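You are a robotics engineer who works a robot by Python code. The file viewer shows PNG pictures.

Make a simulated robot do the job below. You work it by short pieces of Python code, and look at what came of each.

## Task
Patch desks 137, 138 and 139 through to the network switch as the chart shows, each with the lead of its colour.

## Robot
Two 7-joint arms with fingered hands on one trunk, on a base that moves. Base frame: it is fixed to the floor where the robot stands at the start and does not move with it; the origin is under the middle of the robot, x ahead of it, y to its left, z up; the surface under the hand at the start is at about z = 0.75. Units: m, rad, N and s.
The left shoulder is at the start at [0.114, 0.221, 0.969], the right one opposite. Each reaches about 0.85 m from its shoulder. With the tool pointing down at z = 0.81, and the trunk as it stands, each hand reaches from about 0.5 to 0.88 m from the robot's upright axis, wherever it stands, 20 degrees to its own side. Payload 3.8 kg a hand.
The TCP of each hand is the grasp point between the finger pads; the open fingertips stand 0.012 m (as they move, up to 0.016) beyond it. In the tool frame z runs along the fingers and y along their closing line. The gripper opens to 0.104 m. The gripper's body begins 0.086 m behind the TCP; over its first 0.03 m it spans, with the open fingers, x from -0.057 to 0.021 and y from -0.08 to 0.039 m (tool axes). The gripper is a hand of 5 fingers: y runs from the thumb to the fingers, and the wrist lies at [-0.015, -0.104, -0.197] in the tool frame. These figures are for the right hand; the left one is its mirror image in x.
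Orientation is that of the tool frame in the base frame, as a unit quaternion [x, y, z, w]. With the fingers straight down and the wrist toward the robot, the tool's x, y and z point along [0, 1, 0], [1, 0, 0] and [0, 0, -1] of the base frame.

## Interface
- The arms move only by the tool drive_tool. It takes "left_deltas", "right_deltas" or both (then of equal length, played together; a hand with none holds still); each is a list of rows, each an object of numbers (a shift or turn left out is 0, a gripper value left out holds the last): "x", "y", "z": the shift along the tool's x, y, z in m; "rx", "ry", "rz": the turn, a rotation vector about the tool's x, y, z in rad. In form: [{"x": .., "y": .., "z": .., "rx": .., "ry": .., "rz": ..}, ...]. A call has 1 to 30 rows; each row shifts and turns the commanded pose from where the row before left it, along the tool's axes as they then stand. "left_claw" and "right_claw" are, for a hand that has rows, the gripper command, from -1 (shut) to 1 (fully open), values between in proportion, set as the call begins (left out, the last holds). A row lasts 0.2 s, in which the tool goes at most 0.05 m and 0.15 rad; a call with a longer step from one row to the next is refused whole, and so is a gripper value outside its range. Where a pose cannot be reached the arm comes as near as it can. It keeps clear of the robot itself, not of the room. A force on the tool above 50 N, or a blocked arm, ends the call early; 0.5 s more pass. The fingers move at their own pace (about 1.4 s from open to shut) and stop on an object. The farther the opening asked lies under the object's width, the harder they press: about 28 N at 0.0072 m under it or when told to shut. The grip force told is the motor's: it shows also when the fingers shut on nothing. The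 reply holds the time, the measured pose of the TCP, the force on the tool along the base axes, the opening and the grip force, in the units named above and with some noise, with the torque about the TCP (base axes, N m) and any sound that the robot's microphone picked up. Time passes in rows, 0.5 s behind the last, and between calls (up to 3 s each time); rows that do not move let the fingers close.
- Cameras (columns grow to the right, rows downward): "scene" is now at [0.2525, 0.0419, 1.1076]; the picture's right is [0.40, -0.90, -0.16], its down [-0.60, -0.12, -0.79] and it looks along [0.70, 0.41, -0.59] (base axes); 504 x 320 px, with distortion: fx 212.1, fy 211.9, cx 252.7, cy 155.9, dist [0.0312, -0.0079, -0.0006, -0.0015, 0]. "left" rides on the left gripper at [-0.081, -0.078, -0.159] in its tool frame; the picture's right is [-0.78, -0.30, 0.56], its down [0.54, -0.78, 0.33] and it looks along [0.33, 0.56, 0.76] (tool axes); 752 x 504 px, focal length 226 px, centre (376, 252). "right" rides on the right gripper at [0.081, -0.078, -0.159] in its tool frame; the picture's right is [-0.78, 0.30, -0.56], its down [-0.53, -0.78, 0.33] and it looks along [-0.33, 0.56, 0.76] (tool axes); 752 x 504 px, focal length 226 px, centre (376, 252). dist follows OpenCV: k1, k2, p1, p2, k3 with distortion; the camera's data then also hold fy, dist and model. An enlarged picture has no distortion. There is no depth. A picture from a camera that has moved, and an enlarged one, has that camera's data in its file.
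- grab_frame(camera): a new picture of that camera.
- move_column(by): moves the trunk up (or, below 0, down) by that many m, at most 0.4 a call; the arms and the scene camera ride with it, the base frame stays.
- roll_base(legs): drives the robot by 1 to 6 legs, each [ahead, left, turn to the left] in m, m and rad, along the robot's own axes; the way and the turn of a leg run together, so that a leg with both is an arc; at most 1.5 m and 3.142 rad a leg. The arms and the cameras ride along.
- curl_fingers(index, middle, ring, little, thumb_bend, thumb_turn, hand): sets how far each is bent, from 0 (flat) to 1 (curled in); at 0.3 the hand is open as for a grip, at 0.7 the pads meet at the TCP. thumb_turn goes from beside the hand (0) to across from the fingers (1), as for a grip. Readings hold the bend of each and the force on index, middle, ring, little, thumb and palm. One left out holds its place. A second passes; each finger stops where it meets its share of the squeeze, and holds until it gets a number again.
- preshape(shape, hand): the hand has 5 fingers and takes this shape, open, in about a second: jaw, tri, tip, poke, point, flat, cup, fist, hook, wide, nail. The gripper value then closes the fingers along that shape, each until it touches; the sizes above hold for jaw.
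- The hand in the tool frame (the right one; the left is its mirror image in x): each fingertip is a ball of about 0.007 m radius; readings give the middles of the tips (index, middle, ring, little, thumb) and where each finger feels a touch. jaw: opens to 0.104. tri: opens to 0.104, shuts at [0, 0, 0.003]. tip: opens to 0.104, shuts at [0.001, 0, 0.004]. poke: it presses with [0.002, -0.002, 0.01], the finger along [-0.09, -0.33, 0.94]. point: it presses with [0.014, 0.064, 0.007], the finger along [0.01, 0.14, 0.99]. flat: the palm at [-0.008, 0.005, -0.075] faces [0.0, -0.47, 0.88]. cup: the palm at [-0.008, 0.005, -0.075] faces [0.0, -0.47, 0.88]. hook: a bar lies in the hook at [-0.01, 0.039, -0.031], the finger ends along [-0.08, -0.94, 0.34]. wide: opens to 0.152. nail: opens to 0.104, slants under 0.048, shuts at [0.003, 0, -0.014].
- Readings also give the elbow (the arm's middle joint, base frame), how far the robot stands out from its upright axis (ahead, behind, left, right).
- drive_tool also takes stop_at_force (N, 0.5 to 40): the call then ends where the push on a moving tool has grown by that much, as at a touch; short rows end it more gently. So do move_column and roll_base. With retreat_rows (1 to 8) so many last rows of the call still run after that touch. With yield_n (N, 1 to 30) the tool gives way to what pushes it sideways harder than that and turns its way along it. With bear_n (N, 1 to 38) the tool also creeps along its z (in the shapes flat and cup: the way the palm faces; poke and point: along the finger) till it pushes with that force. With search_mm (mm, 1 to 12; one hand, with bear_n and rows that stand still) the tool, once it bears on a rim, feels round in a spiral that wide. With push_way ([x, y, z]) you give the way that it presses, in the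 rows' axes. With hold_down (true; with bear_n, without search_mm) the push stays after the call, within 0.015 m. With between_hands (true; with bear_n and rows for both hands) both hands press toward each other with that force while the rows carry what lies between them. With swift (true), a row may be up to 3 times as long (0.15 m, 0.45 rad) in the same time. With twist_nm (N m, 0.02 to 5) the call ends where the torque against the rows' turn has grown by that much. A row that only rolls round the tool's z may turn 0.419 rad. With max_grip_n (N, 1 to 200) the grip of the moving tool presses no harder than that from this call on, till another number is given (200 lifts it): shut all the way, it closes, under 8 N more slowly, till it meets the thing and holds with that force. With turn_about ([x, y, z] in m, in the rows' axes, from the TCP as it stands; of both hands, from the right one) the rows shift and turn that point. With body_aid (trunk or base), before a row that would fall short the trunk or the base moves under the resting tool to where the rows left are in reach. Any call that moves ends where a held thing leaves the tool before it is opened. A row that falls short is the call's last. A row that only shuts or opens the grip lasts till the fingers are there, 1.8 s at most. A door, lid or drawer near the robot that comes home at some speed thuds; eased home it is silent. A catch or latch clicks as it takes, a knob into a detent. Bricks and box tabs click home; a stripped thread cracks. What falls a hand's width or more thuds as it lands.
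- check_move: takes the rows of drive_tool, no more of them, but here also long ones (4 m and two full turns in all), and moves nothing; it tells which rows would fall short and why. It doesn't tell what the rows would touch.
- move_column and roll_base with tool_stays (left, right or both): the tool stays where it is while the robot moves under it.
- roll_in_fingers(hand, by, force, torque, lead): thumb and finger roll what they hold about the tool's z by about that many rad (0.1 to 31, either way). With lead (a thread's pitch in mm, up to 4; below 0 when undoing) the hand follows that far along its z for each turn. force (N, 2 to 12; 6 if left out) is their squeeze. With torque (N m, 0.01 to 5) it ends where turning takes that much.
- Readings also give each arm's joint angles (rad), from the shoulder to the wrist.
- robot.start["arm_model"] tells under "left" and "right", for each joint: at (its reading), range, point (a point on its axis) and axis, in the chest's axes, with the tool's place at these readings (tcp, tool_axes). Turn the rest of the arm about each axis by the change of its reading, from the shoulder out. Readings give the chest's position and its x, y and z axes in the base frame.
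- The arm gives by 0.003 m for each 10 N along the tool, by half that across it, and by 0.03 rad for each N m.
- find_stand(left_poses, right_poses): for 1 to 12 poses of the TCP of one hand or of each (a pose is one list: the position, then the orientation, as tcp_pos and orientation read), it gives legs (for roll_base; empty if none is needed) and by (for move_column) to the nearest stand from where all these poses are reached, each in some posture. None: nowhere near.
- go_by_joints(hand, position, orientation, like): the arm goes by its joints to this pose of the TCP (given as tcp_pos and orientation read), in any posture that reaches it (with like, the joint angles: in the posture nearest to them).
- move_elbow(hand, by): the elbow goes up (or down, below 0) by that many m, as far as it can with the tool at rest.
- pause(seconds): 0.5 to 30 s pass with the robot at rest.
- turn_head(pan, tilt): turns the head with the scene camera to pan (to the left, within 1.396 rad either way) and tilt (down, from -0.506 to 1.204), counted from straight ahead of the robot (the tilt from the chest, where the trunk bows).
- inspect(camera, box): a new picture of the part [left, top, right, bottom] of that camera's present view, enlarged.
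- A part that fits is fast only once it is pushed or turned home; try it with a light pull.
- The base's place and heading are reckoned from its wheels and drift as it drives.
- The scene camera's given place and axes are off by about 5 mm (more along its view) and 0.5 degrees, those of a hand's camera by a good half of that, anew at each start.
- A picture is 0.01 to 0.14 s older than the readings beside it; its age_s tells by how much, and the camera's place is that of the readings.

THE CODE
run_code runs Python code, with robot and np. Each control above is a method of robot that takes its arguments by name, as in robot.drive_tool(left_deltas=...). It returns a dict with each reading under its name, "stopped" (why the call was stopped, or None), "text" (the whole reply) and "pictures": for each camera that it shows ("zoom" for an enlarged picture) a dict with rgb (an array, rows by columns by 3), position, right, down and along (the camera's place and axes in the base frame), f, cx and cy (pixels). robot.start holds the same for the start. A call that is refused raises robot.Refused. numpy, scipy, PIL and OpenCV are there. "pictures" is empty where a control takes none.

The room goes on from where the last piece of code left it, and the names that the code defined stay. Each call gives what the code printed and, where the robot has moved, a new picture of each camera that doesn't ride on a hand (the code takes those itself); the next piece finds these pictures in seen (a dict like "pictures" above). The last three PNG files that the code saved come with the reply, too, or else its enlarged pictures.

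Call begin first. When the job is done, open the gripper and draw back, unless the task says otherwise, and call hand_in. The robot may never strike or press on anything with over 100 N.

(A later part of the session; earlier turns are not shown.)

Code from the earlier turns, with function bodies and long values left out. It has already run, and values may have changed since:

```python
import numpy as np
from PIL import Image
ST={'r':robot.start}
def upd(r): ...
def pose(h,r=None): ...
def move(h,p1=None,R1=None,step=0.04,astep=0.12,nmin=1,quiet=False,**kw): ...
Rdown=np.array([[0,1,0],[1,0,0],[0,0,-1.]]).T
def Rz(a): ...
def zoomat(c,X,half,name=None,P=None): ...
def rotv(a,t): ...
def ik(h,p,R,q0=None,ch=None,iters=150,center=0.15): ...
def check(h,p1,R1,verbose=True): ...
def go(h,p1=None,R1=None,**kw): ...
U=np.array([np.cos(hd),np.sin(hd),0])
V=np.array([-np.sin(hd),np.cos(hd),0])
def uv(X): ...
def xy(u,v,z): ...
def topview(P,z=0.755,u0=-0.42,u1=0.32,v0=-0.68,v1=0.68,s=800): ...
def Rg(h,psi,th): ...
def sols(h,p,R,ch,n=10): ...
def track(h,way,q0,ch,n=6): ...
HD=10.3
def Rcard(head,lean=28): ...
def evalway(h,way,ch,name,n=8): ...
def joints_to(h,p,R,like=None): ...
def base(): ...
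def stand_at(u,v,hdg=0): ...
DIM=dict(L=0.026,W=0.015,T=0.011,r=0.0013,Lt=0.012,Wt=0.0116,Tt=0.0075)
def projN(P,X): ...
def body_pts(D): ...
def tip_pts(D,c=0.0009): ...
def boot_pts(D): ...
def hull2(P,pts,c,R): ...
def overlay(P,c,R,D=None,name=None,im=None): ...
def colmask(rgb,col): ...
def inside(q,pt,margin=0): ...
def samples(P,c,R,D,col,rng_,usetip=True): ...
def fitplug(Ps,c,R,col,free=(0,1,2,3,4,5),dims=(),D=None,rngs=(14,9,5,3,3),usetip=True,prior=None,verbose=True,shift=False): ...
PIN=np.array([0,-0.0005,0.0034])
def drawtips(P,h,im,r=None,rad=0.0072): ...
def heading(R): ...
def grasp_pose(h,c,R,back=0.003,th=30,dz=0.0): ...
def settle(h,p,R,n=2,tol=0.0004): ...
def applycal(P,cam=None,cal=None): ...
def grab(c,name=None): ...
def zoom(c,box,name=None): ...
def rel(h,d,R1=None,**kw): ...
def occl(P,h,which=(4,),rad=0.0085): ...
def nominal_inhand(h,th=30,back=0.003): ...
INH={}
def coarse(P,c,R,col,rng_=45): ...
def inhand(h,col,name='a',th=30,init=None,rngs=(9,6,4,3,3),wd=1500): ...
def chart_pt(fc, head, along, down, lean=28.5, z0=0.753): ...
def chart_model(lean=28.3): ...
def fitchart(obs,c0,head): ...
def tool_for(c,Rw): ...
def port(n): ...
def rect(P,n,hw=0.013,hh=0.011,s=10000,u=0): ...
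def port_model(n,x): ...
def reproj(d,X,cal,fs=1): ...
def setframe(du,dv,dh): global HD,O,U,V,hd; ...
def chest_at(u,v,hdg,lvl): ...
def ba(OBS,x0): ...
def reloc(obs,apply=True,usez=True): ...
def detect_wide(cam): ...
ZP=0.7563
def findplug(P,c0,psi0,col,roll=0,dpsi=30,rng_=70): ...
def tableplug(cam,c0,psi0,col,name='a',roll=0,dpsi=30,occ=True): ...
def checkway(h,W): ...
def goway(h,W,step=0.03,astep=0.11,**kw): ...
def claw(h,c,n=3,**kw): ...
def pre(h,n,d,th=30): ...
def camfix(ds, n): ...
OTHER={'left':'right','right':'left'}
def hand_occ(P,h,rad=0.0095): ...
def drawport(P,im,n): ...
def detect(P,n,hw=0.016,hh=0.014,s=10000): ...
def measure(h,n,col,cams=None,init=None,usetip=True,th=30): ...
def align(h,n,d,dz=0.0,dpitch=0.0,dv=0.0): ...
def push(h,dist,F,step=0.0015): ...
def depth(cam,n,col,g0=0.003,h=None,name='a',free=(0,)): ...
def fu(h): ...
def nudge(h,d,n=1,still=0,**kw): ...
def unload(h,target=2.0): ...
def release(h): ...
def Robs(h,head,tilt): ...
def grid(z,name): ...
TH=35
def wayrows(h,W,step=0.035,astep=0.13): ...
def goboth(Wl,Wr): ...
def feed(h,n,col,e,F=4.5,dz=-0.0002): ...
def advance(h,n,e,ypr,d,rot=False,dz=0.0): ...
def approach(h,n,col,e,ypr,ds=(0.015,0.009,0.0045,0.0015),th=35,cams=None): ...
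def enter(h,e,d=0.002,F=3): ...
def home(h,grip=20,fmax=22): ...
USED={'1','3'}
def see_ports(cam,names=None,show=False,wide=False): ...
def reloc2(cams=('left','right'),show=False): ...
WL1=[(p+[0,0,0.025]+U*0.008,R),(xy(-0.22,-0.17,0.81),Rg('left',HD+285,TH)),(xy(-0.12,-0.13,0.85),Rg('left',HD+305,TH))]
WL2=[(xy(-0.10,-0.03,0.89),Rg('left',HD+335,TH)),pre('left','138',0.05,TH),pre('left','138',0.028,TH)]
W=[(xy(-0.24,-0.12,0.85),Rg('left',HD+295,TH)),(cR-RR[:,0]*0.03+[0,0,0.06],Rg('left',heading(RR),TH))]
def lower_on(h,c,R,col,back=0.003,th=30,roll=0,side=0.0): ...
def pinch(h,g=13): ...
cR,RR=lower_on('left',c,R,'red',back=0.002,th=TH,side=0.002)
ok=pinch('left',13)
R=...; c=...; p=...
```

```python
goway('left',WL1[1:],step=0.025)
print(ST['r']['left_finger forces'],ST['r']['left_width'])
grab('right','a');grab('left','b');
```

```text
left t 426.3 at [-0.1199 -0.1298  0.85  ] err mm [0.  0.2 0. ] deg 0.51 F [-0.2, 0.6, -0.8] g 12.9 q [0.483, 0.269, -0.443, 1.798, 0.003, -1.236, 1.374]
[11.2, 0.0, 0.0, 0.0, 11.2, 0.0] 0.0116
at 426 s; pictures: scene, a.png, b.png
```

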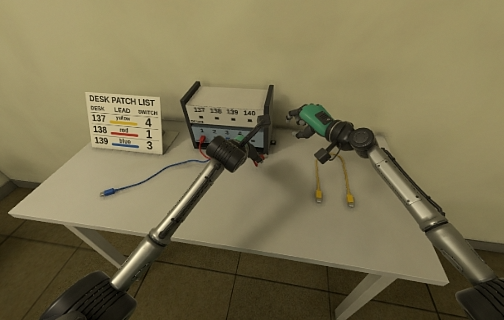

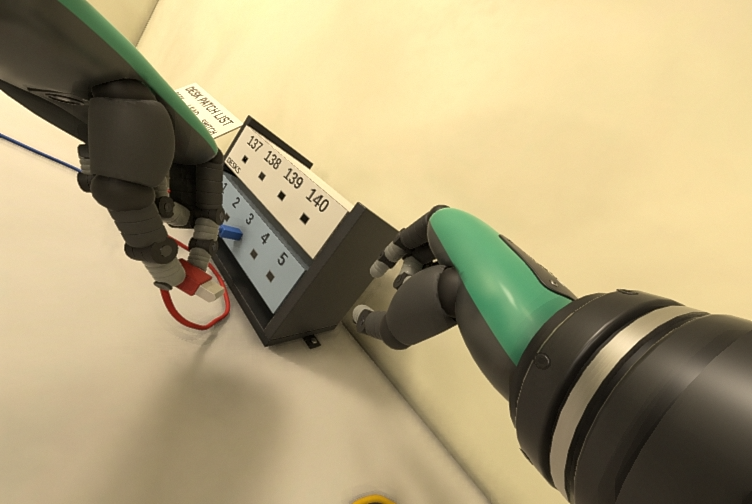

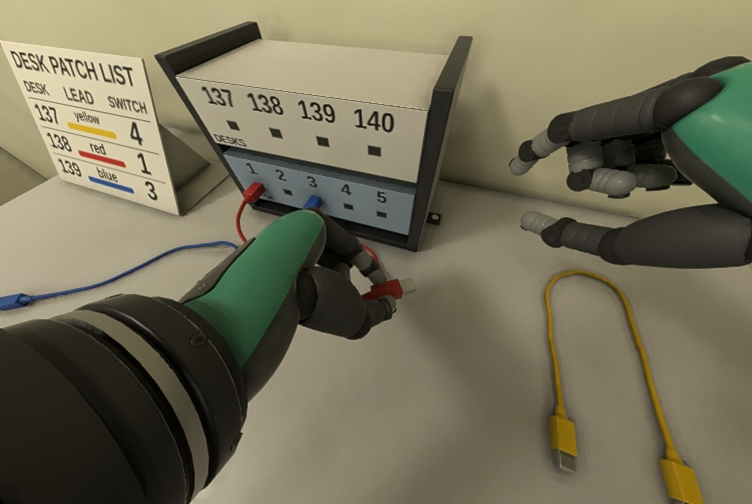

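```python
goway('left',[(xy(-0.14,-0.03,0.89),Rg('left',HD+335,TH)),pre('left','138',0.07,TH),pre('left','138',0.03,TH)],step=0.025)
print(ST['r']['left_finger forces'],ST['r']['left_width'])
zoomat('right',xy(-0.06,0.02,0.84),110,'c')
reloc2()
e,ypr=measure('left','138','red',th=TH)
```

```text
left t 429.0 at [-0.0598  0.0291  0.91  ] err mm [-0.1  0.6  1.2] deg 0.28 F [-0.3, 0.0, -0.3] g 13.1 q [0.787, 0.147, -0.346, 1.459, -0.473, -1.686, 1.925]
[11.2, 0.1, 0.1, 0.0, 11.2, 0.1] 0.0116
reloc du,dv mm [-2.12 -2.14] dh deg -0.36 dz 0.11 rms 0.81 n [6, 7]
   left ['137', '138', '139', '140', '2', '4', '5'] [ 1.4  0.  -1.1 -1.4 -4.1 -8.1]
   right ['137', '138', '139', '140', '2', '4', '5'] [-0.6 -0.2  1.1 -0.3 -1.7  0.4]
fit n [97, 59] mad px 0.3 c [-0.0513  0.0319  0.9026] ypr [-0.5 -1.3 -2.1] {}
  TIP rel port (u,v,z) mm [-26.45   3.64   0.47] ypr [-0.5 -1.3 -2.1] pinch in plug [-3.6 -0.9  5.4]
at 430 s; pictures: scene, c.png, a.png, b.png
```

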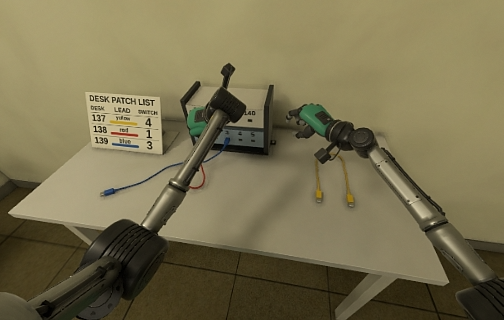

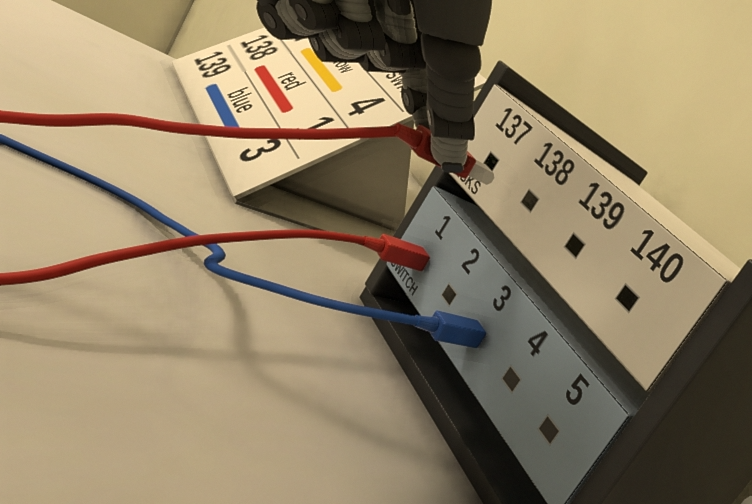

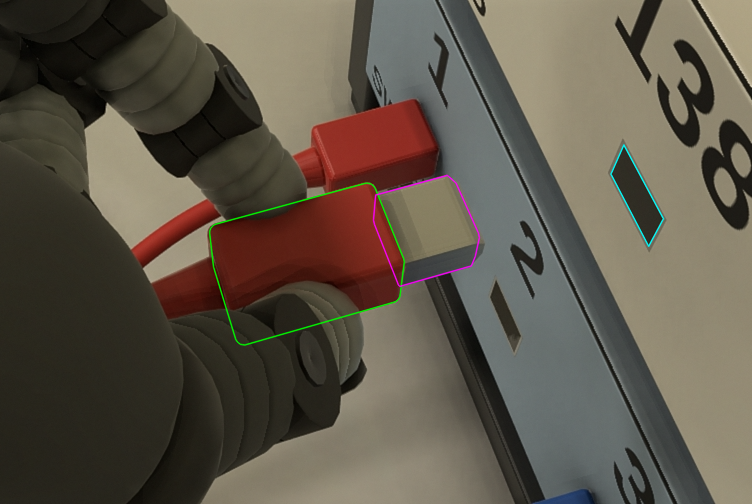

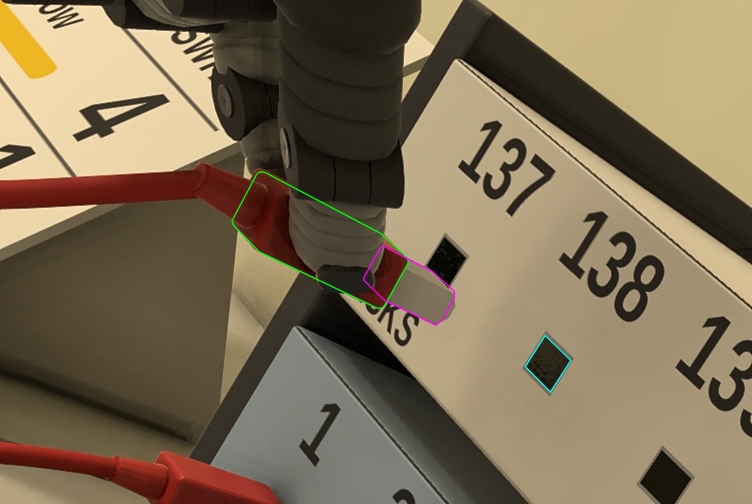

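```python
def insert(h,n,col,e,ypr,cams=None):
    e,ypr=approach(h,n,col,e,ypr,cams=cams)
    if max(abs(e[1]),abs(e[2]))>0.0013 or np.abs(ypr).max()>4 or e[0]<-0.004: print('not entering');return e,ypr,False
    enter(h,e)
    e,ypr=measure(h,n,col,th=TH,usetip=False,cams=cams)
    if e[0]>0.0003 and max(abs(e[1]),abs(e[2]))<0.0013 and np.abs(ypr).max()<5:
        push(h,0.0055,5,step=0.001)
        e,ypr=measure(h,n,col,th=TH,usetip=False,cams=cams);return e,ypr,e[0]>0.0035
    return e,ypr,False
e,ypr,ok=insert('left','138','red',e,ypr);print(ok)
```

```text
left ['137', '138', '139', '140', '2', '4', '5'] [ 0.7 -0.  -0.7 -1.6 -7.3 -6. ]
   right ['138', '139', '140', '2', '4', '5'] [-0.6 -0.2  1.  -0.3 -1.5  0.6]
fit n [93, 46] mad px 0.3 c [-0.0405  0.0284  0.9029] ypr [-0.   0.1 -0.5] {}
  TIP rel port (u,v,z) mm [-15.6    0.37   0.09] ypr [-0.   0.1 -0.5] pinch in plug [-1.3 -0.2  5.3]
   left ['137', '138', '139', '140', '2', '4', '5'] [ 0.2  0.5 -1.7 -1.6 -6.8 -7.8]
   right ['138', '139', '140', '2', '4', '5'] [-0.5 -0.2  1.  -0.3 -1.5  0.6]
fit n [88, 46] mad px 0.28 c [-0.0331  0.0278  0.9023] ypr [-0.2  0.   0.3] {}
  TIP rel port (u,v,z) mm [-8.2  -0.31 -0.4 ] ypr [-0.2  0.   0.3] pinch in plug [-3.   0.3  4.3]
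   left ['137', '138', '139', '140', '2', '4', '5'] [-0.  -0.4 -1.  -2.1 -7.3 -6.3]
   right ['139', '140', '2', '4', '5'] [-0.5 -0.1  0.7  0.1 -1.2  0.7]
fit n [95, 47] mad px 0.42 c [-0.0298  0.0283  0.9024] ypr [ 0.   0.1 -0.4] {}
  TIP rel port (u,v,z) mm [-4.93  0.27 -0.36] ypr [ 0.   0.1 -0.4] pinch in plug [-2.8  0.9  3.8]
   left ['137', '138', '139', '140', '2', '4', '5'] [ 0.6 -0.2 -1.5 -2.1 -7.5 -7.7]
   right ['139', '140', '2', '4', '5'] [-0.5 -0.1  0.7  0.1 -1.2  0.7]
fit n [99, 42] mad px 0.33 c [-0.0271  0.0274  0.9033] ypr [0.  0.1 0.2] {}
  TIP rel port (u,v,z) mm [-2.24 -0.54  0.55] ypr [0.  0.1 0.2] pinch in plug [-2.7 -0.2  5.5]
  moved [ 5.  -0.7 -1.9] Fu -1.1
   left ['137', '139', '140', '2', '4', '5'] [ 0.8 -0.7 -0.7 -0.5 -6.2 -9.5]
   right ['139', '140', '2', '4', '5'] [-0.5 -0.1  0.7  0.1 -1.3  0.7]
fit n [52, 23] mad px 0.21 c [-0.0233  0.0281  0.9027] ypr [-0.3 -1.1  1.7] {}
  TIP rel port (u,v,z) mm [ 1.57 -0.06  0.48] ypr [-0.3 -1.1  1.7] pinch in plug [-1.4 -1.4  4.2]
   >> left joints allow a turn about the tool's z of: [2.269, -1.396]
   >> stopped in row 6 (left hand): the force on the tool changed by as much as was asked; the commanded pose now lies on the row's line, as far along as the tool got
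  t 436.6 moved (u,v,z) mm [2.  0.9 1.3] F(u,v,z) [-3.1  0.1 -0.8] g 13.7 w 0.0116 [-0.0017, 0.0118, 0.0036] [0.0, -0.0119, 0.0025]
   left ['137', '139', '140', '2', '4', '5'] [ 1.2 -0.4 -0.4 -0.5 -5.3 -6.7]
   right ['139', '140', '2', '4', '5'] [-0.5 -0.   0.7  0.  -1.2  0.7]
fit n [53, 26] mad px 0.22 c [-0.0212  0.0284  0.9035] ypr [-0.8  1.1  1.6] {}
  TIP rel port (u,v,z) mm [3.66 0.01 0.35] ypr [-0.8  1.1  1.6] pinch in plug [-2.  -1.2  4.7]
True
at 437 s; pictures: scene, a.png, b.png
```

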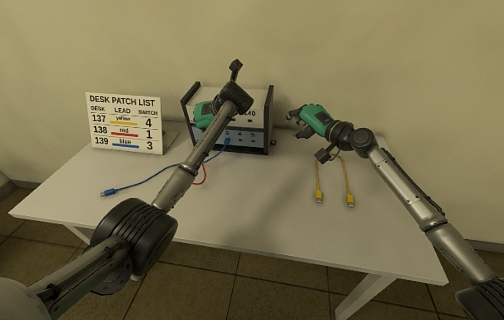

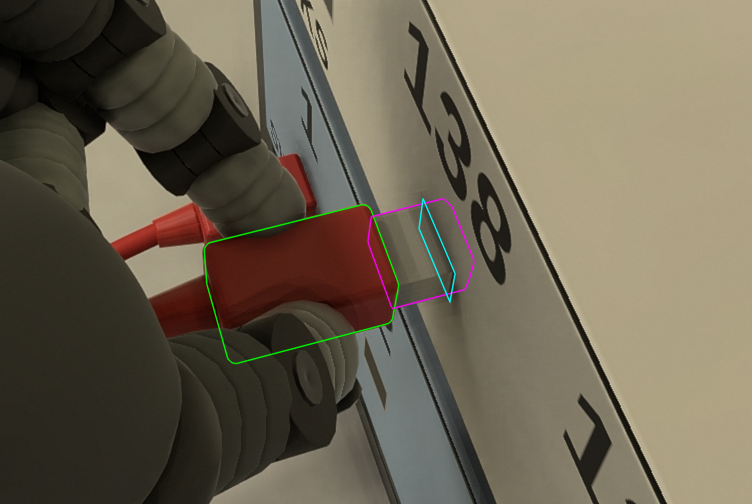

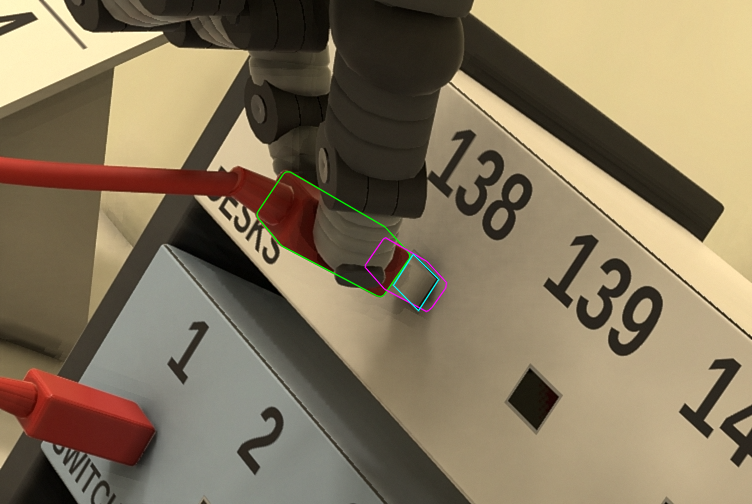

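```python
snap=home('left')
e,ypr=measure('left','138','red',th=TH,usetip=False)
```

```text
>> left joints allow a turn about the tool's z of: [2.269, -1.396]
  t 438.2 moved (u,v,z) mm [ 1.8  0.9 -0.7] F(u,v,z) [-4.2 -0.9  0.1] g 19.9 w 0.0099 [-0.0017, 0.0118, 0.0036] [-0.0001, -0.011, 0.0017]
   >> left joints allow a turn about the tool's z of: [2.094, -1.222]
  t 438.9 moved (u,v,z) mm [1.2 0.  0.9] F(u,v,z) [-7.1  1.4  0.2] g 20.3 w 0.0099 [-0.0017, 0.0118, 0.0036] [-0.0001, -0.011, 0.0017]
   >> left joints allow a turn about the tool's z of: [2.094, -1.222]
  t 439.5 moved (u,v,z) mm [ 0.9 -0.5 -0.5] F(u,v,z) [-7.8  0.9  1.2] g 19.8 w 0.0099 [-0.0017, 0.0118, 0.0036] [0.0009, -0.0114, 0.0023]
   >> left joints allow a turn about the tool's z of: [2.094, -1.047]
  t 440.4 moved (u,v,z) mm [1.3 1.3 0.1] F(u,v,z) [-11.9  -0.6   1.2] g 20.2 w 0.0098 [-0.0017, 0.0118, 0.0036] [0.0009, -0.0114, 0.0023]
   >> left joints allow a turn about the tool's z of: [2.094, -1.047]
  t 441.1 moved (u,v,z) mm [1.7 0.2 0.3] F(u,v,z) [-14.5  -0.2   1.4] g 20.2 w 0.0097 [-0.0012, 0.0136, 0.0039] [0.0019, -0.0106, 0.002]
   >> left joints allow a turn about the tool's z of: [2.094, -1.047]
   >> heard: snap
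  t 442.0 moved (u,v,z) mm [ 2.4 -1.7 -0.6] F(u,v,z) [-12.5  -0.4   1.5] g 20.0 w 0.0096 [-0.0012, 0.0136, 0.0039] [0.0007, -0.0108, 0.0022]
snap True
   left ['137', '140'] [ 0.7 -0.6  0.1  0.1 -1.6 -9.4]
   right ['139', '140', '2', '4', '5'] [-0.1  0.2  0.3 -0.4 -1.9  0.6]
fit n [46, 23] mad px 0.07 c [-0.0131  0.0291  0.903 ] ypr [-3.4  0.   0.7] {}
  TIP rel port (u,v,z) mm [11.74 -0.34  0.27] ypr [-3.4  0.   0.7] pinch in plug [-0.9 -0.4  4.5]
at 442 s; pictures: scene, a.png, b.png
```

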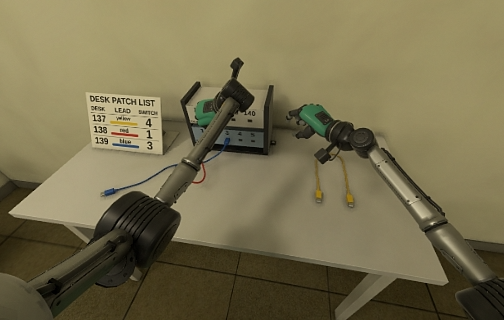

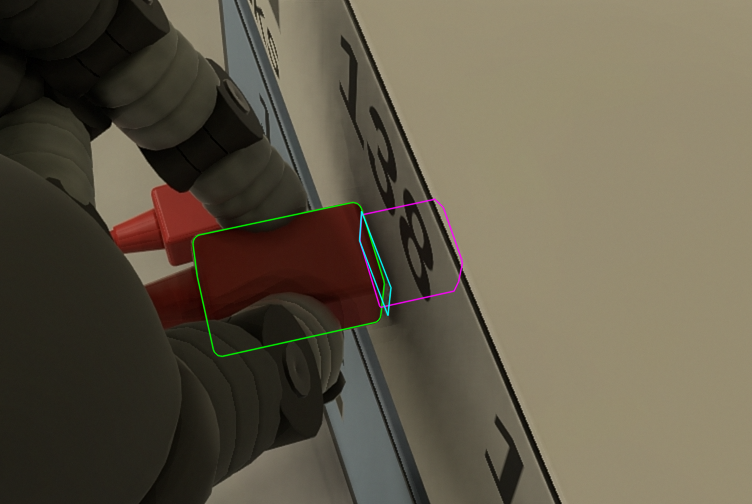

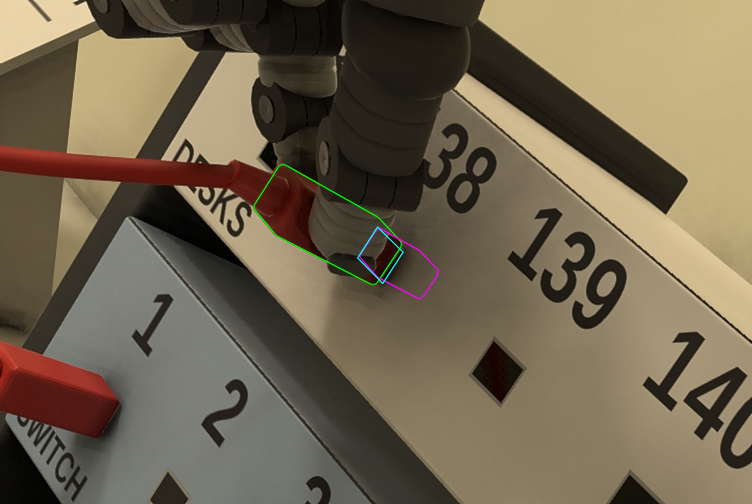

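```python
def finish(h,n,col):
    unload(h,2.5);nudge(h,U*0.0006);release(h);USED.add(n)
    p,R=pose(h);go(h,p-U*0.03+[0,0,0.04],R,quiet=True)
    return depth(OTHER[h],n,col,g0=0.0005,free=(0,2,4,5),name='a')
finish('left','138','red')
goway('left',[(xy(-0.13,0.06,1.02),Rg('left',HD-45,25)),(xy(-0.17,0.10,1.10),Rz(HD)@Rdown)])
grab('right','b');S=grab('scene');Image.fromarray(topview(S,z=0.756)).save('c.png')
```

```text
Fu -6.5 u -16.0
   Fu -2.6 u -16.0
   Fu -1.2 u -16.3
   Fu 0.8 u -16.8
   Fu 0.6 u -16.6
   Fu 2.5 u -16.8
released 0.0309 [0.0, 0.0, 0.1, 0.1, 0.0, 0.0]
fit n [68] mad px 0.07 c [-0.0137  0.028   0.9023] ypr [-3.3 -2.   0. ] {}
  ports ['137', '139', '140', '2', '4', '5'] body front rel port mm [-1.07 -0.72  0.05]
left t 455.0 at [-0.1706  0.1003  1.1007] err mm [-0.7  0.2  0.7] deg 0.19 F [-0.7, 0.3, -1.0] g 0.0 q [1.052, 0.764, -0.199, 1.799, 0.812, -1.868, 0.333]
at 455 s; pictures: scene, a.png, b.png, c.png
```

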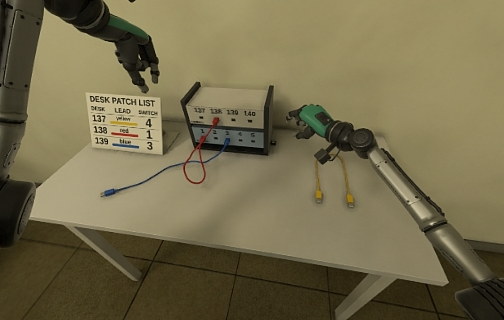

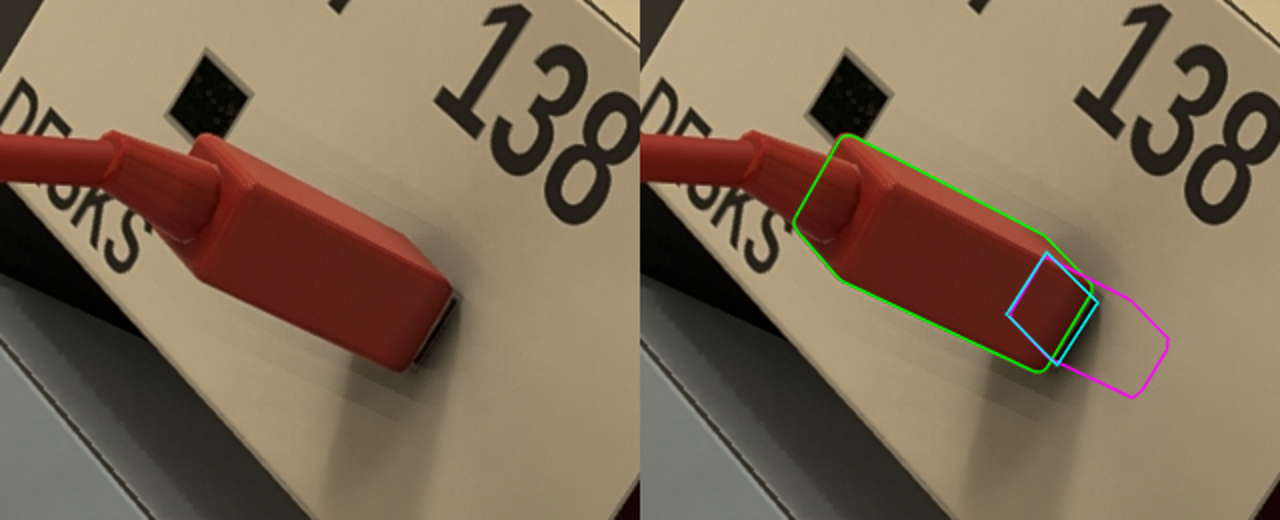

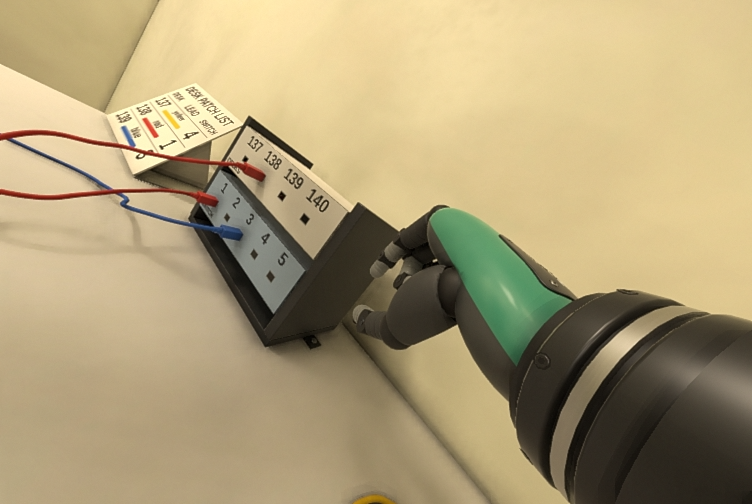

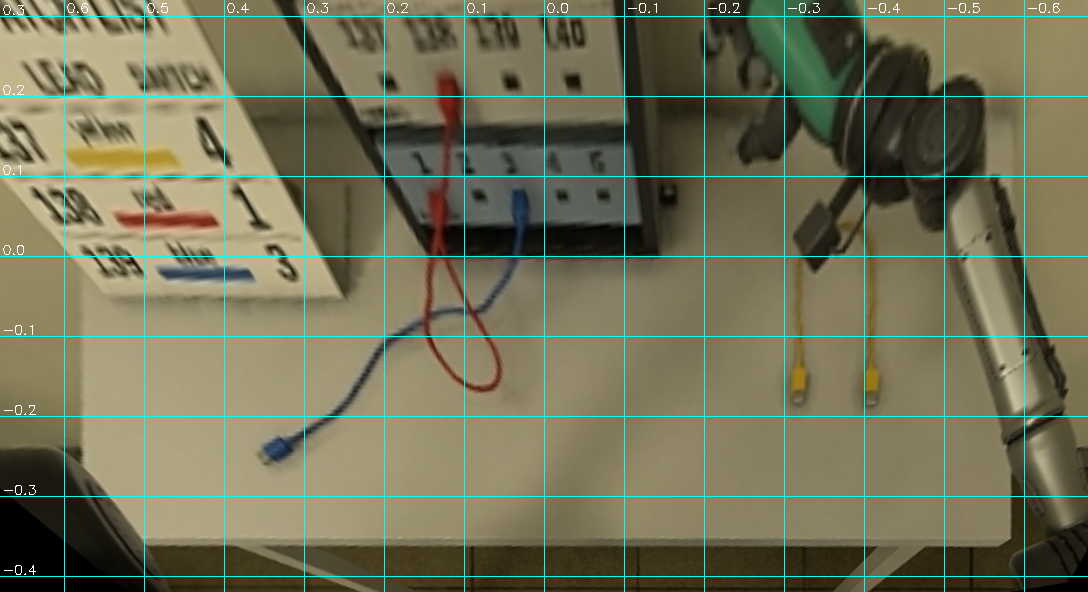

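```python
goway('right',[(xy(-0.07,-0.28,1.0),Robs('right',35,30)),(xy(-0.18,-0.38,1.05),Rz(HD)@Rdown)])
h='right'
for su,sv in [(-0.60,-0.1),(-0.58,-0.12),(-0.63,-0.12)]:
    ch=chest_at(su,sv,0,1.25);print('stand',su,sv)
    evalway(h,[(xy(-0.155,-0.318,0.76),Rg(h,180+HD,TH)),(xy(-0.17,-0.29,0.81),Rg(h,135+HD,TH)),(xy(-0.12,-0.27,0.93),Rg(h,85+HD,TH))],ch,'yel',14)
print(ST['r']['right_joint angles'],ST['r']['chest position'])
```

```text
right t 457.9 at [-0.1793 -0.3812  1.0505] err mm [ 1.  -1.   0.5] deg 0.36 F [0.3, 0.6, 0.3] g 0.0 q [1.134, 0.559, -0.593, 1.897, 0.693, -1.829, 0.675]
stand -0.6 -0.1
   yel [ 1.19  0.68 -1.35  0.96  2.08 -1.62 -1.19] 0.39 0.28 [ 0.93  1.38 -0.95  2.24  1.08 -0.71  1.25] [-0.48 -0.6   1.1 ]
   yel [ 0.97  0.59 -0.87  0.96  1.73 -1.78 -1.14] 0.23 0.28 [ 0.58  1.3  -0.57  2.24  1.07 -0.8   1.18] [-0.49 -0.6   1.07]
stand -0.58 -0.12
   yel [ 0.96  0.67 -0.98  1.13  1.84 -1.68 -1.06] 0.33 0.19 [ 0.64  1.33 -0.66  2.32  0.98 -0.8   1.31] [-0.47 -0.62  1.08]
stand -0.63 -0.12
   yel [ 1.14  0.48 -1.09  0.72  1.85 -1.74 -1.22] 0.27 0.36 [ 0.83  1.19 -0.79  2.14  1.03 -0.85  1.2 ] [-0.48 -0.6   1.06]
[1.134, 0.559, -0.593, 1.897, 0.693, -1.829, 0.675] [0.0645, -0.027, 1.1612]
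at 458 s; pictures: scene
```

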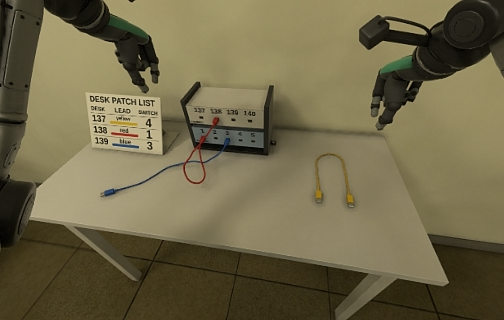

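```python
stand_at(-0.60,-0.10)
upd(robot.turn_head(pan=-0.1,tilt=0.62))
W=[(xy(-0.04,0.0,1.08),Robs('left',-50,45))]
if checkway('left',W): goway('left',W)
claw('right',-0.4,2)
W=[(xy(-0.12,-0.31,0.92),Rg('right',HD+145,28)),(xy(-0.125,-0.318,0.82),Rg('right',HD+180,TH))]
if checkway('right',W): goway('right',W)
upd(robot.pause(seconds=0.5))
reloc2()
c,R,z=tableplug('right',xy(-0.155,-0.32,ZP),HD+180,'yellow',dpsi=12)
Image.fromarray((colmask(z['rgb'],'yellow')*255).astype('u1')).save('b.png')
```

```text
base [0.1544 0.1044 0.219 ] [-0.6002 -0.1036  0.    ] None
6 every row is in reach
left t 464.2 at [-0.0397 -0.0022  1.0813] err mm [ 0.8 -2.1  1.3] deg 0.31 F [0.1, -0.2, 0.2] g 0.0 q [0.611, 0.489, -0.12, 1.969, 1.276, -0.99, -0.426]
10 every row is in reach
right t 468.4 at [-0.1251 -0.318   0.8199] err mm [-0.1 -0.  -0.1] deg 0.35 F [-0.5, -0.2, -0.4] g 0.0 q [1.047, 0.468, -0.698, 0.827, 1.573, -1.934, -1.114]
reloc du,dv mm [-3.61 -0.54] dh deg 0.03 dz 0.41 rms 0.58 n [4, 4]
fit n [123] mad px 0.52 c [-0.161  -0.3207  0.7563] ypr [-181.7    0.     0. ] {}
at 469 s; pictures: scene, a.png, b.png
```

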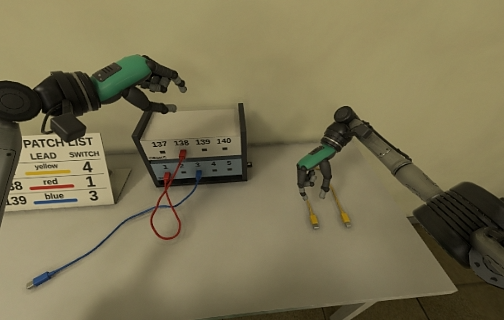

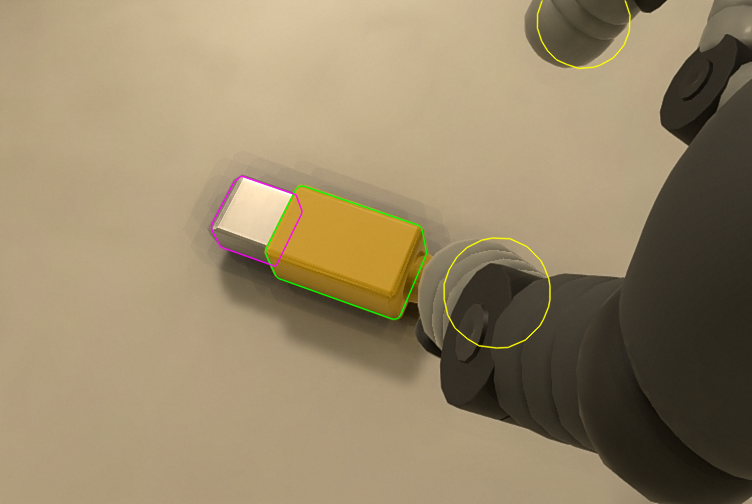

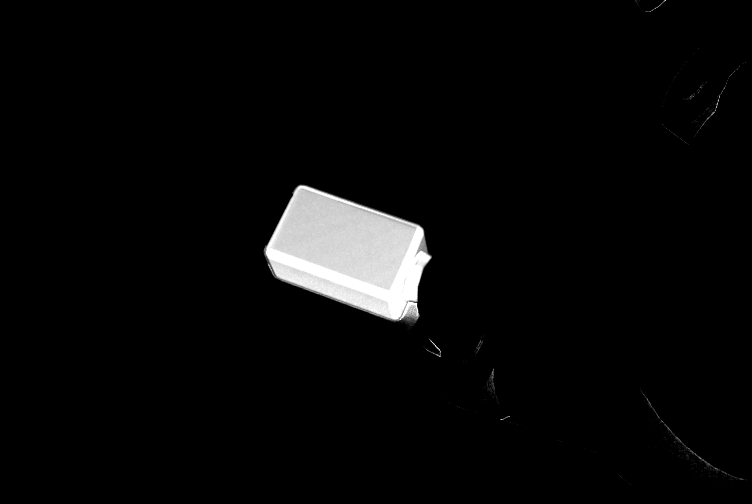

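```python
cY,RY=lower_on('right',c,R,'yellow',back=0.003,th=TH)
p,R=pose('right')
WR=[(p+[0,0,0.03],R),(xy(-0.17,-0.28,0.83),Rg('right',HD+135,TH)),(xy(-0.11,-0.27,0.93),Rg('right',HD+85,TH))]
if checkway('right',WR):
    nudge('right',[0,0,0.0005])
    ok=pinch('right',13);print(ok)
    if ok:
        p,R=pose('right');move('right',p+[0,0,0.012],R,step=0.006,quiet=True)
        c,Rp,z=inhand('right','yellow','c',th=TH);print(ST['r']['right_finger forces'])
```

```text
fit n [115] mad px 0.39 c [-0.16   -0.3204  0.7563] ypr [-181.3    0.     0. ] {}
   >> right joints allow a turn about the tool's z of: [3.665, -0.349]
   >> stopped in row 8 (right hand): the force on the tool changed by as much as was asked; the commanded pose now lies on the row's line, as far along as the tool got
right t 473.4 p [ 0.6336 -0.0129  0.7616] F [0.1, -0.2, 1.5] M [0.01, -0.02, 0.04] w 0.0327 g 0.1 stop: stopped in row 8 (right hand): the force on the tool changed by as much as was asked; the commanded pose now lies on the row's line, as far along as the tool got
   err mm [1.3736 0.6139 3.5149] deg 0.41
pinch [-0.1555 -0.3202  0.7588] offset in plug frame [-4.5 -0.3  2.5] [1.5, 0.1, 0.1, 0.0, 0.1, 0.0]
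10 every row is in reach
grip 12.9 0.0146 [10.9, 0.0, 0.1, 0.0, 10.9, 0.0] [0.0015, 0.0107, 0.0032] [-0.0003, -0.0141, 0.0018]
True
fit n [120] mad px 0.25 c [-0.1603 -0.3252  0.7713] ypr [-175.5   -1.8   -4.5] {}
  mid [ 0.6 -1.7  2.5] pinch in plug frame mm [-3.1 -3.5  1.9] turn vs nominal (yaw,pitch,roll) [ 5.9 -2.1 -4.4]
[10.6, 0.0, 0.1, 0.0, 10.7, 0.0]
at 478 s; pictures: scene, a.png, b.png, c.png
```

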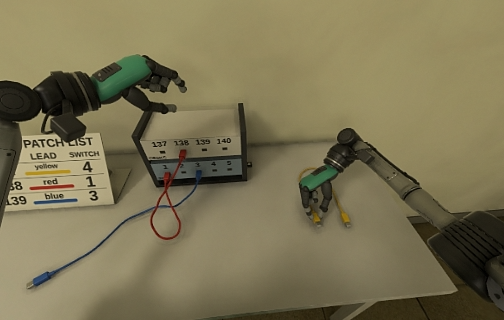

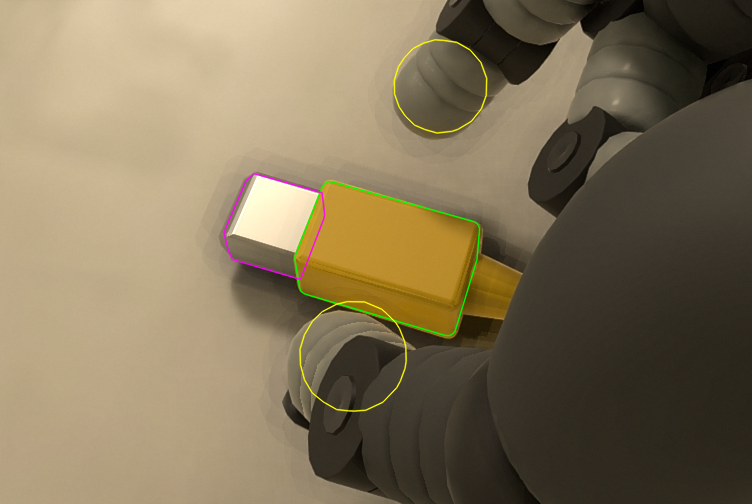

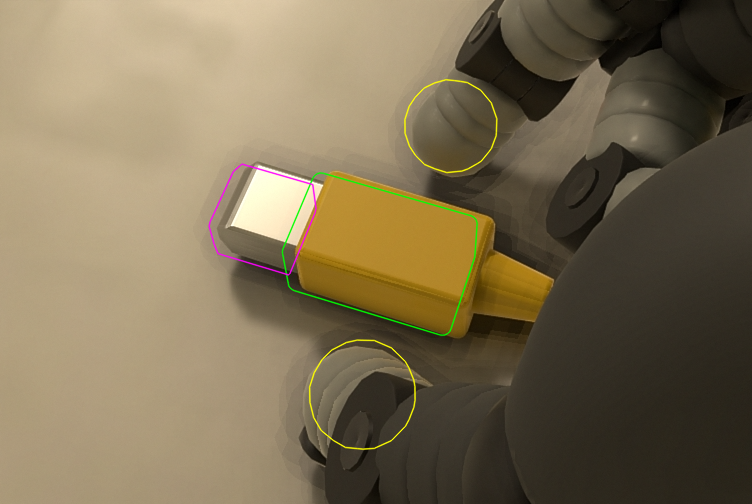

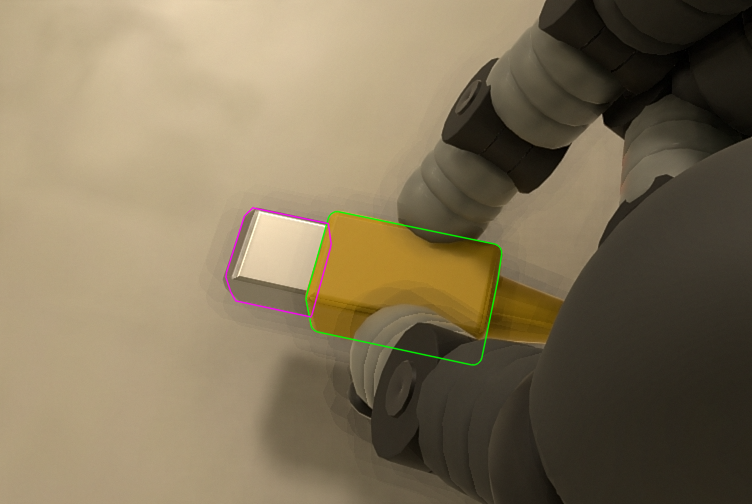

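```python
goway('right',WR[1:])
assert ST['r']['right_width']>0.007
grab('scene','c')
stand_at(-0.67,0.28)
assert ST['r']['right_width']>0.007
goboth([(xy(-0.06,0.335,0.955),Robs('left',-55,52))],[(xy(-0.12,0.10,0.925),Rg('right',HD+20,TH)),pre('right','137',0.045,TH)])
reloc2()
e,ypr=measure('right','137','yellow',th=TH)
```

```text
right t 481.7 at [-0.1099 -0.2687  0.9305] err mm [-0.2  1.3  0.5] deg 0.22 F [0.2, -0.5, -0.2] g 12.9 q [0.311, 0.915, -0.213, 2.185, 0.955, -1.08, 0.944]
base [-0.0004  0.4567  0.223 ] [-0.6725  0.2745  0.    ] None
left 488.0 [-0.0606  0.3327  0.9559] [0.531, 0.276, -0.185, 1.583, 1.548, -0.841, -1.063] 0.0309 0.2
right 488.0 [-0.0744  0.0829  0.9076] [0.719, 0.229, -0.592, 1.71, -0.38, -1.92, 2.084] 0.0142 12.8
reloc du,dv mm [ 5.06 -3.52] dh deg 0.02 dz -0.66 rms 1.26 n [5, 6]
   right ['137', '139', '140', '2', '4', '5'] [ 0.2 -1.7  1.7 -3.5  1.2 -0.8]
   left ['137', '139', '2', '4', '5'] [ 2.2 -1.4  0.4 -0.9 -7.3  0.9]
fit n [99, 41] mad px 0.31 c [-0.073   0.0865  0.9011] ypr [ 4.5 -6.1  0.5] {}
  TIP rel port (u,v,z) mm [-48.35   4.44   1.01] ypr [ 4.5 -6.1  0.5] pinch in plug [-3.2  1.8  5.3]
at 488 s; pictures: scene, c.png, a.png, b.png
```

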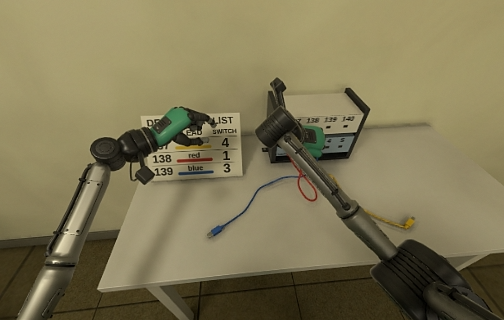

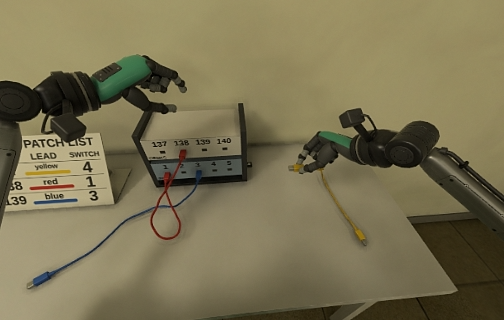

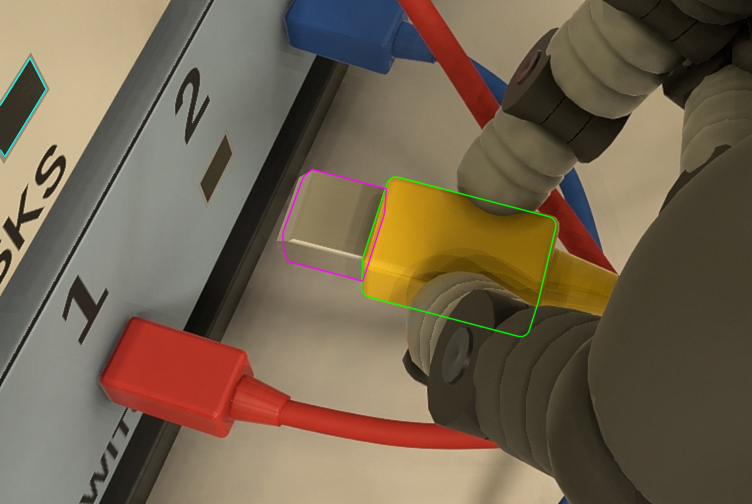

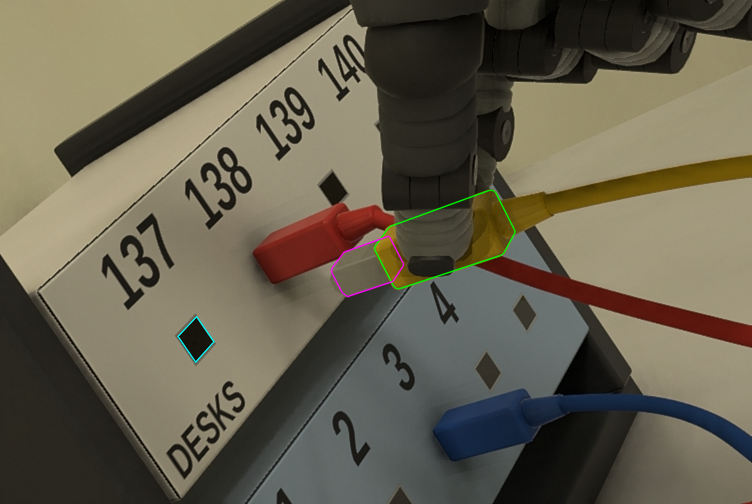

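```python
def aligned(h,n,d):
    cl,Rl=INH[h];tl=cl+Rl[:,0]*(DIM['L']/2+DIM['Lt']);Rt=Rz(HD)@Rl.T
    return port(n)-U*d-Rt@tl,Rt
if checkway('right',[aligned('right','137',0.02),aligned('right','137',-0.016)]):
    align('right','137',0.022);print(ST['r']['right_joint angles'])
    e,ypr=measure('right','137','yellow',th=TH)
    e,ypr,ok=insert('right','137','yellow',e,ypr);print(ok,ST['r']['right_joint angles'])
```

```text
2 every row is in reach
[0.871, 0.15, -0.585, 1.471, -0.354, -1.965, 2.061]
   right ['137', '139', '140', '2', '5'] [-0.5 -2.3  2.4 -2.2 -1.  -1.8]
   left ['137', '2', '4', '5'] [ 1.8 -1.2  0.3  0.2 -6.7  1.7]
fit n [98, 34] mad px 0.24 c [-0.0468  0.0845  0.9038] ypr [ 1.  -1.1  0.4] {}
  TIP rel port (u,v,z) mm [-21.86   0.9    1.61] ypr [ 1.  -1.1  0.4] pinch in plug [-2.7  0.8  5.8]
   right ['137', '139', '140', '5'] [-0.8 -2.4  2.7 -2.1 -1.1  0.2]
   left ['137', '2', '4', '5'] [ 2.1 -1.2  0.3  0.3 -7.1  2. ]
fit n [105, 30] mad px 0.25 c [-0.0396  0.0835  0.9014] ypr [ 1.2 -3.1 -0.3] {}
  TIP rel port (u,v,z) mm [-14.71  -0.02  -0.  ] ypr [ 1.2 -3.1 -0.3] pinch in plug [-4.   1.4  6.7]
   right ['137', '139', '140', '5'] [-0.8 -2.5  3.  -1.8 -1.3 -0.1]
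   left ['137', '2', '4', '5'] [ 1.9 -1.2  0.3  0.2 -6.8  1.7]
fit n [98, 35] mad px 0.26 c [-0.0338  0.0829  0.9012] ypr [ 0.9 -3.4  0.3] {}
  TIP rel port (u,v,z) mm [-8.95 -0.73  0.04] ypr [ 0.9 -3.4  0.3] pinch in plug [-5.   2.4  5.6]
   right ['137', '139', '140', '5'] [-0.1 -2.1  3.1 -2.2 -1.1 -0.4]
   left ['2', '4', '5'] [ 0.4 -0.6  0.4 -0.7 -4.6 -1.4]
fit n [113, 37] mad px 0.26 c [-0.0285  0.0845  0.9018] ypr [-3.3 -5.8  1.6] {}
  TIP rel port (u,v,z) mm [-3.77 -0.93  1.63] ypr [-3.3 -5.8  1.6] pinch in plug [-5.   1.3  5.3]
   right ['137', '139', '140', '5'] [-0.4 -1.9  1.6 -1.7 -1.5 -0.3]
   left ['2', '4', '5'] [ 0.4 -0.6  0.4 -0.7 -4.6 -1.3]
fit n [95, 37] mad px 0.45 c [-0.027   0.0854  0.9003] ypr [ 1.2 -6.9  0.1] {}
  TIP rel port (u,v,z) mm [-2.27  1.93  0.58] ypr [ 1.2 -6.9  0.1] pinch in plug [-3.9  2.2  7.6]
not entering
False [0.913, 0.12, -0.578, 1.365, -0.354, -1.909, 2.07]
at 498 s; pictures: scene, a.png, b.png
```

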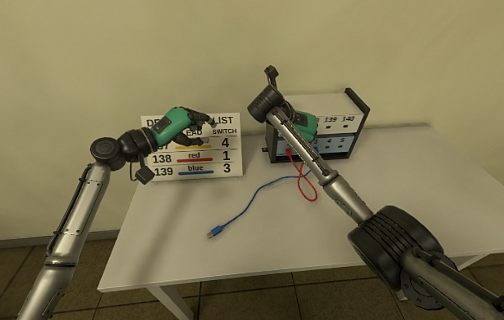

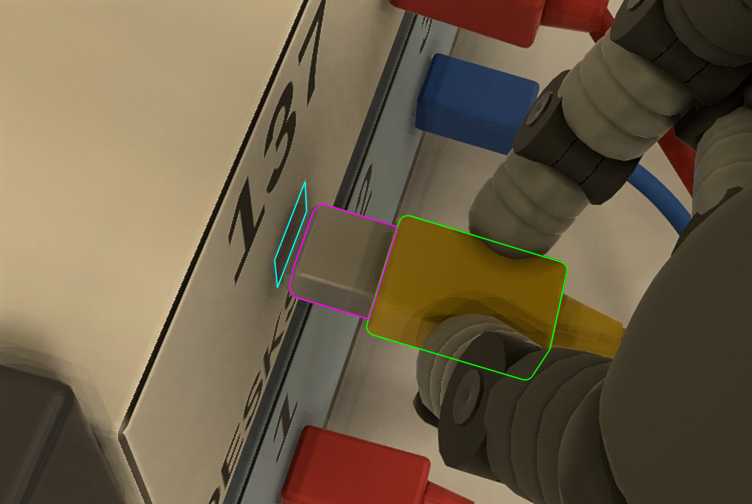

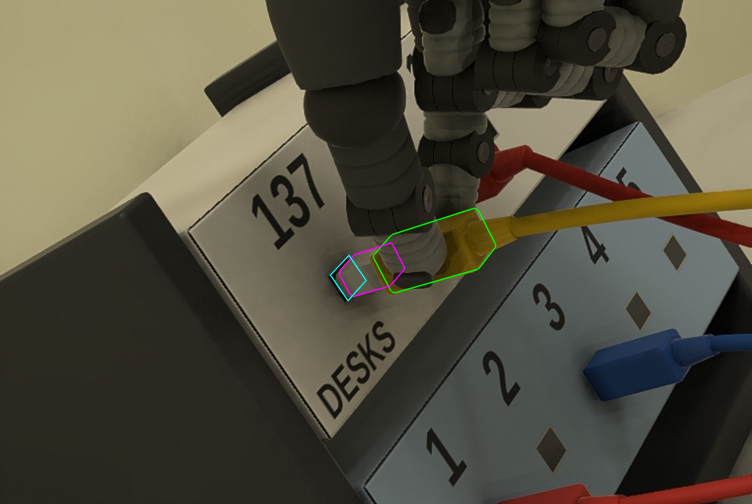

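```python
print(ST['r']['right_width'],ST['r']['right_finger forces'])
def fine(h,n,col,e,ypr,tries=4,cams=None,tol=0.0009):
    for i in range(tries):
        if max(abs(e[1]),abs(e[2]))<tol and np.abs(ypr).max()<5.5 and e[0]>-0.0035: return e,ypr,True
        if np.abs(ypr).max()>15: break
        if np.abs(ypr).max()>4.5: align(h,n,0.003,dpitch=-1.0 if ypr[1]<-4 else 0)
        else: nudge(h,U*max(0.0003,-0.0015-e[0])-V*e[1]*0.8+np.array([0,0,-e[2]*0.8]),1,1)
        e,ypr=measure(h,n,col,th=TH,cams=cams)
    return e,ypr,max(abs(e[1]),abs(e[2]))<tol and np.abs(ypr).max()<5.5
def go_in(h,n,col,e,cams=None):
    enter(h,e)
    e,ypr=measure(h,n,col,th=TH,usetip=False,cams=cams)
    if e[0]>0.0003 and max(abs(e[1]),abs(e[2]))<0.0013 and np.abs(ypr).max()<7:
        push(h,0.0055,5,step=0.001)
        e,ypr=measure(h,n,col,th=TH,usetip=False,cams=cams);return e,ypr,e[0]>0.0033
    return e,ypr,False
e,ypr,ok=fine('right','137','yellow',e,ypr);print(ok,ST['r']['right_joint angles'])
if ok: e,ypr,ok=go_in('right','137','yellow',e);print(ok)
```

```text
0.0142 [10.9, 0.1, 0.0, 0.1, 10.9, 0.0]
   right ['139', '140'] [-0.6 -1.1 -0.1  1.7 -1.6 -0.1]
   left ['2', '4', '5'] [ 0.4 -0.5  0.4 -0.7 -4.7 -1.3]
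fit n [91, 37] mad px 0.41 c [-0.0287  0.0859  0.9028] ypr [ 0.5 -0.6  1.5] {}
  TIP rel port (u,v,z) mm [-3.81  2.14  0.38] ypr [ 0.5 -0.6  1.5] pinch in plug [-3.  -0.1  5.1]
   right ['140'] [ 0.1 -0.7 -0.2  2.   0.2  0.1]
   left ['139', '2', '4', '5'] [ 0.4 -0.5  0.5 -0.7 -4.6 -1.6]
fit n [95, 45] mad px 0.42 c [-0.0258  0.085   0.9021] ypr [ 0.4 -1.2  2. ] {}
  TIP rel port (u,v,z) mm [-0.91  1.2  -0.13] ypr [ 0.4 -1.2  2. ] pinch in plug [-4.5 -0.6  6.1]
   right ['140'] [-0.  -0.5 -0.2  1.5 -0.1 -0. ]
   left ['139', '2', '4', '5'] [ 0.4 -0.5  0.6 -1.  -4.5 -1.8]
fit n [88, 36] mad px 0.31 c [-0.0257  0.084   0.9024] ypr [ 0.8 -1.4  1.6] {}
  TIP rel port (u,v,z) mm [-0.86  0.33  0.26] ypr [ 0.8 -1.4  1.6] pinch in plug [-3.7 -0.2  4.9]
True [0.986, 0.086, -0.557, 1.251, -0.33, -1.955, 2.011]
   >> stopped in row 3 (right hand): the force on the tool changed by as much as was asked; the commanded pose now lies on the row's line, as far along as the tool got
  moved [0.3 0.4 0.4] Fu -2.1
   right ['140'] [-0.  -0.6 -0.2  1.7 -0.  -0. ]
   left ['139', '2', '4', '5'] [ 0.5 -0.5  0.4 -0.5 -4.6 -1. ]
fit n [38, 17] mad px 0.24 c [-0.0259  0.0846  0.9036] ypr [ 1.7 -3.8 -1.3] {}
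  TIP rel port (u,v,z) mm [-1.09  1.36  2.57] ypr [ 1.7 -3.8 -1.3] pinch in plug [-2.9 -0.   4.9]
False
at 501 s; pictures: scene, a.png, b.png
```

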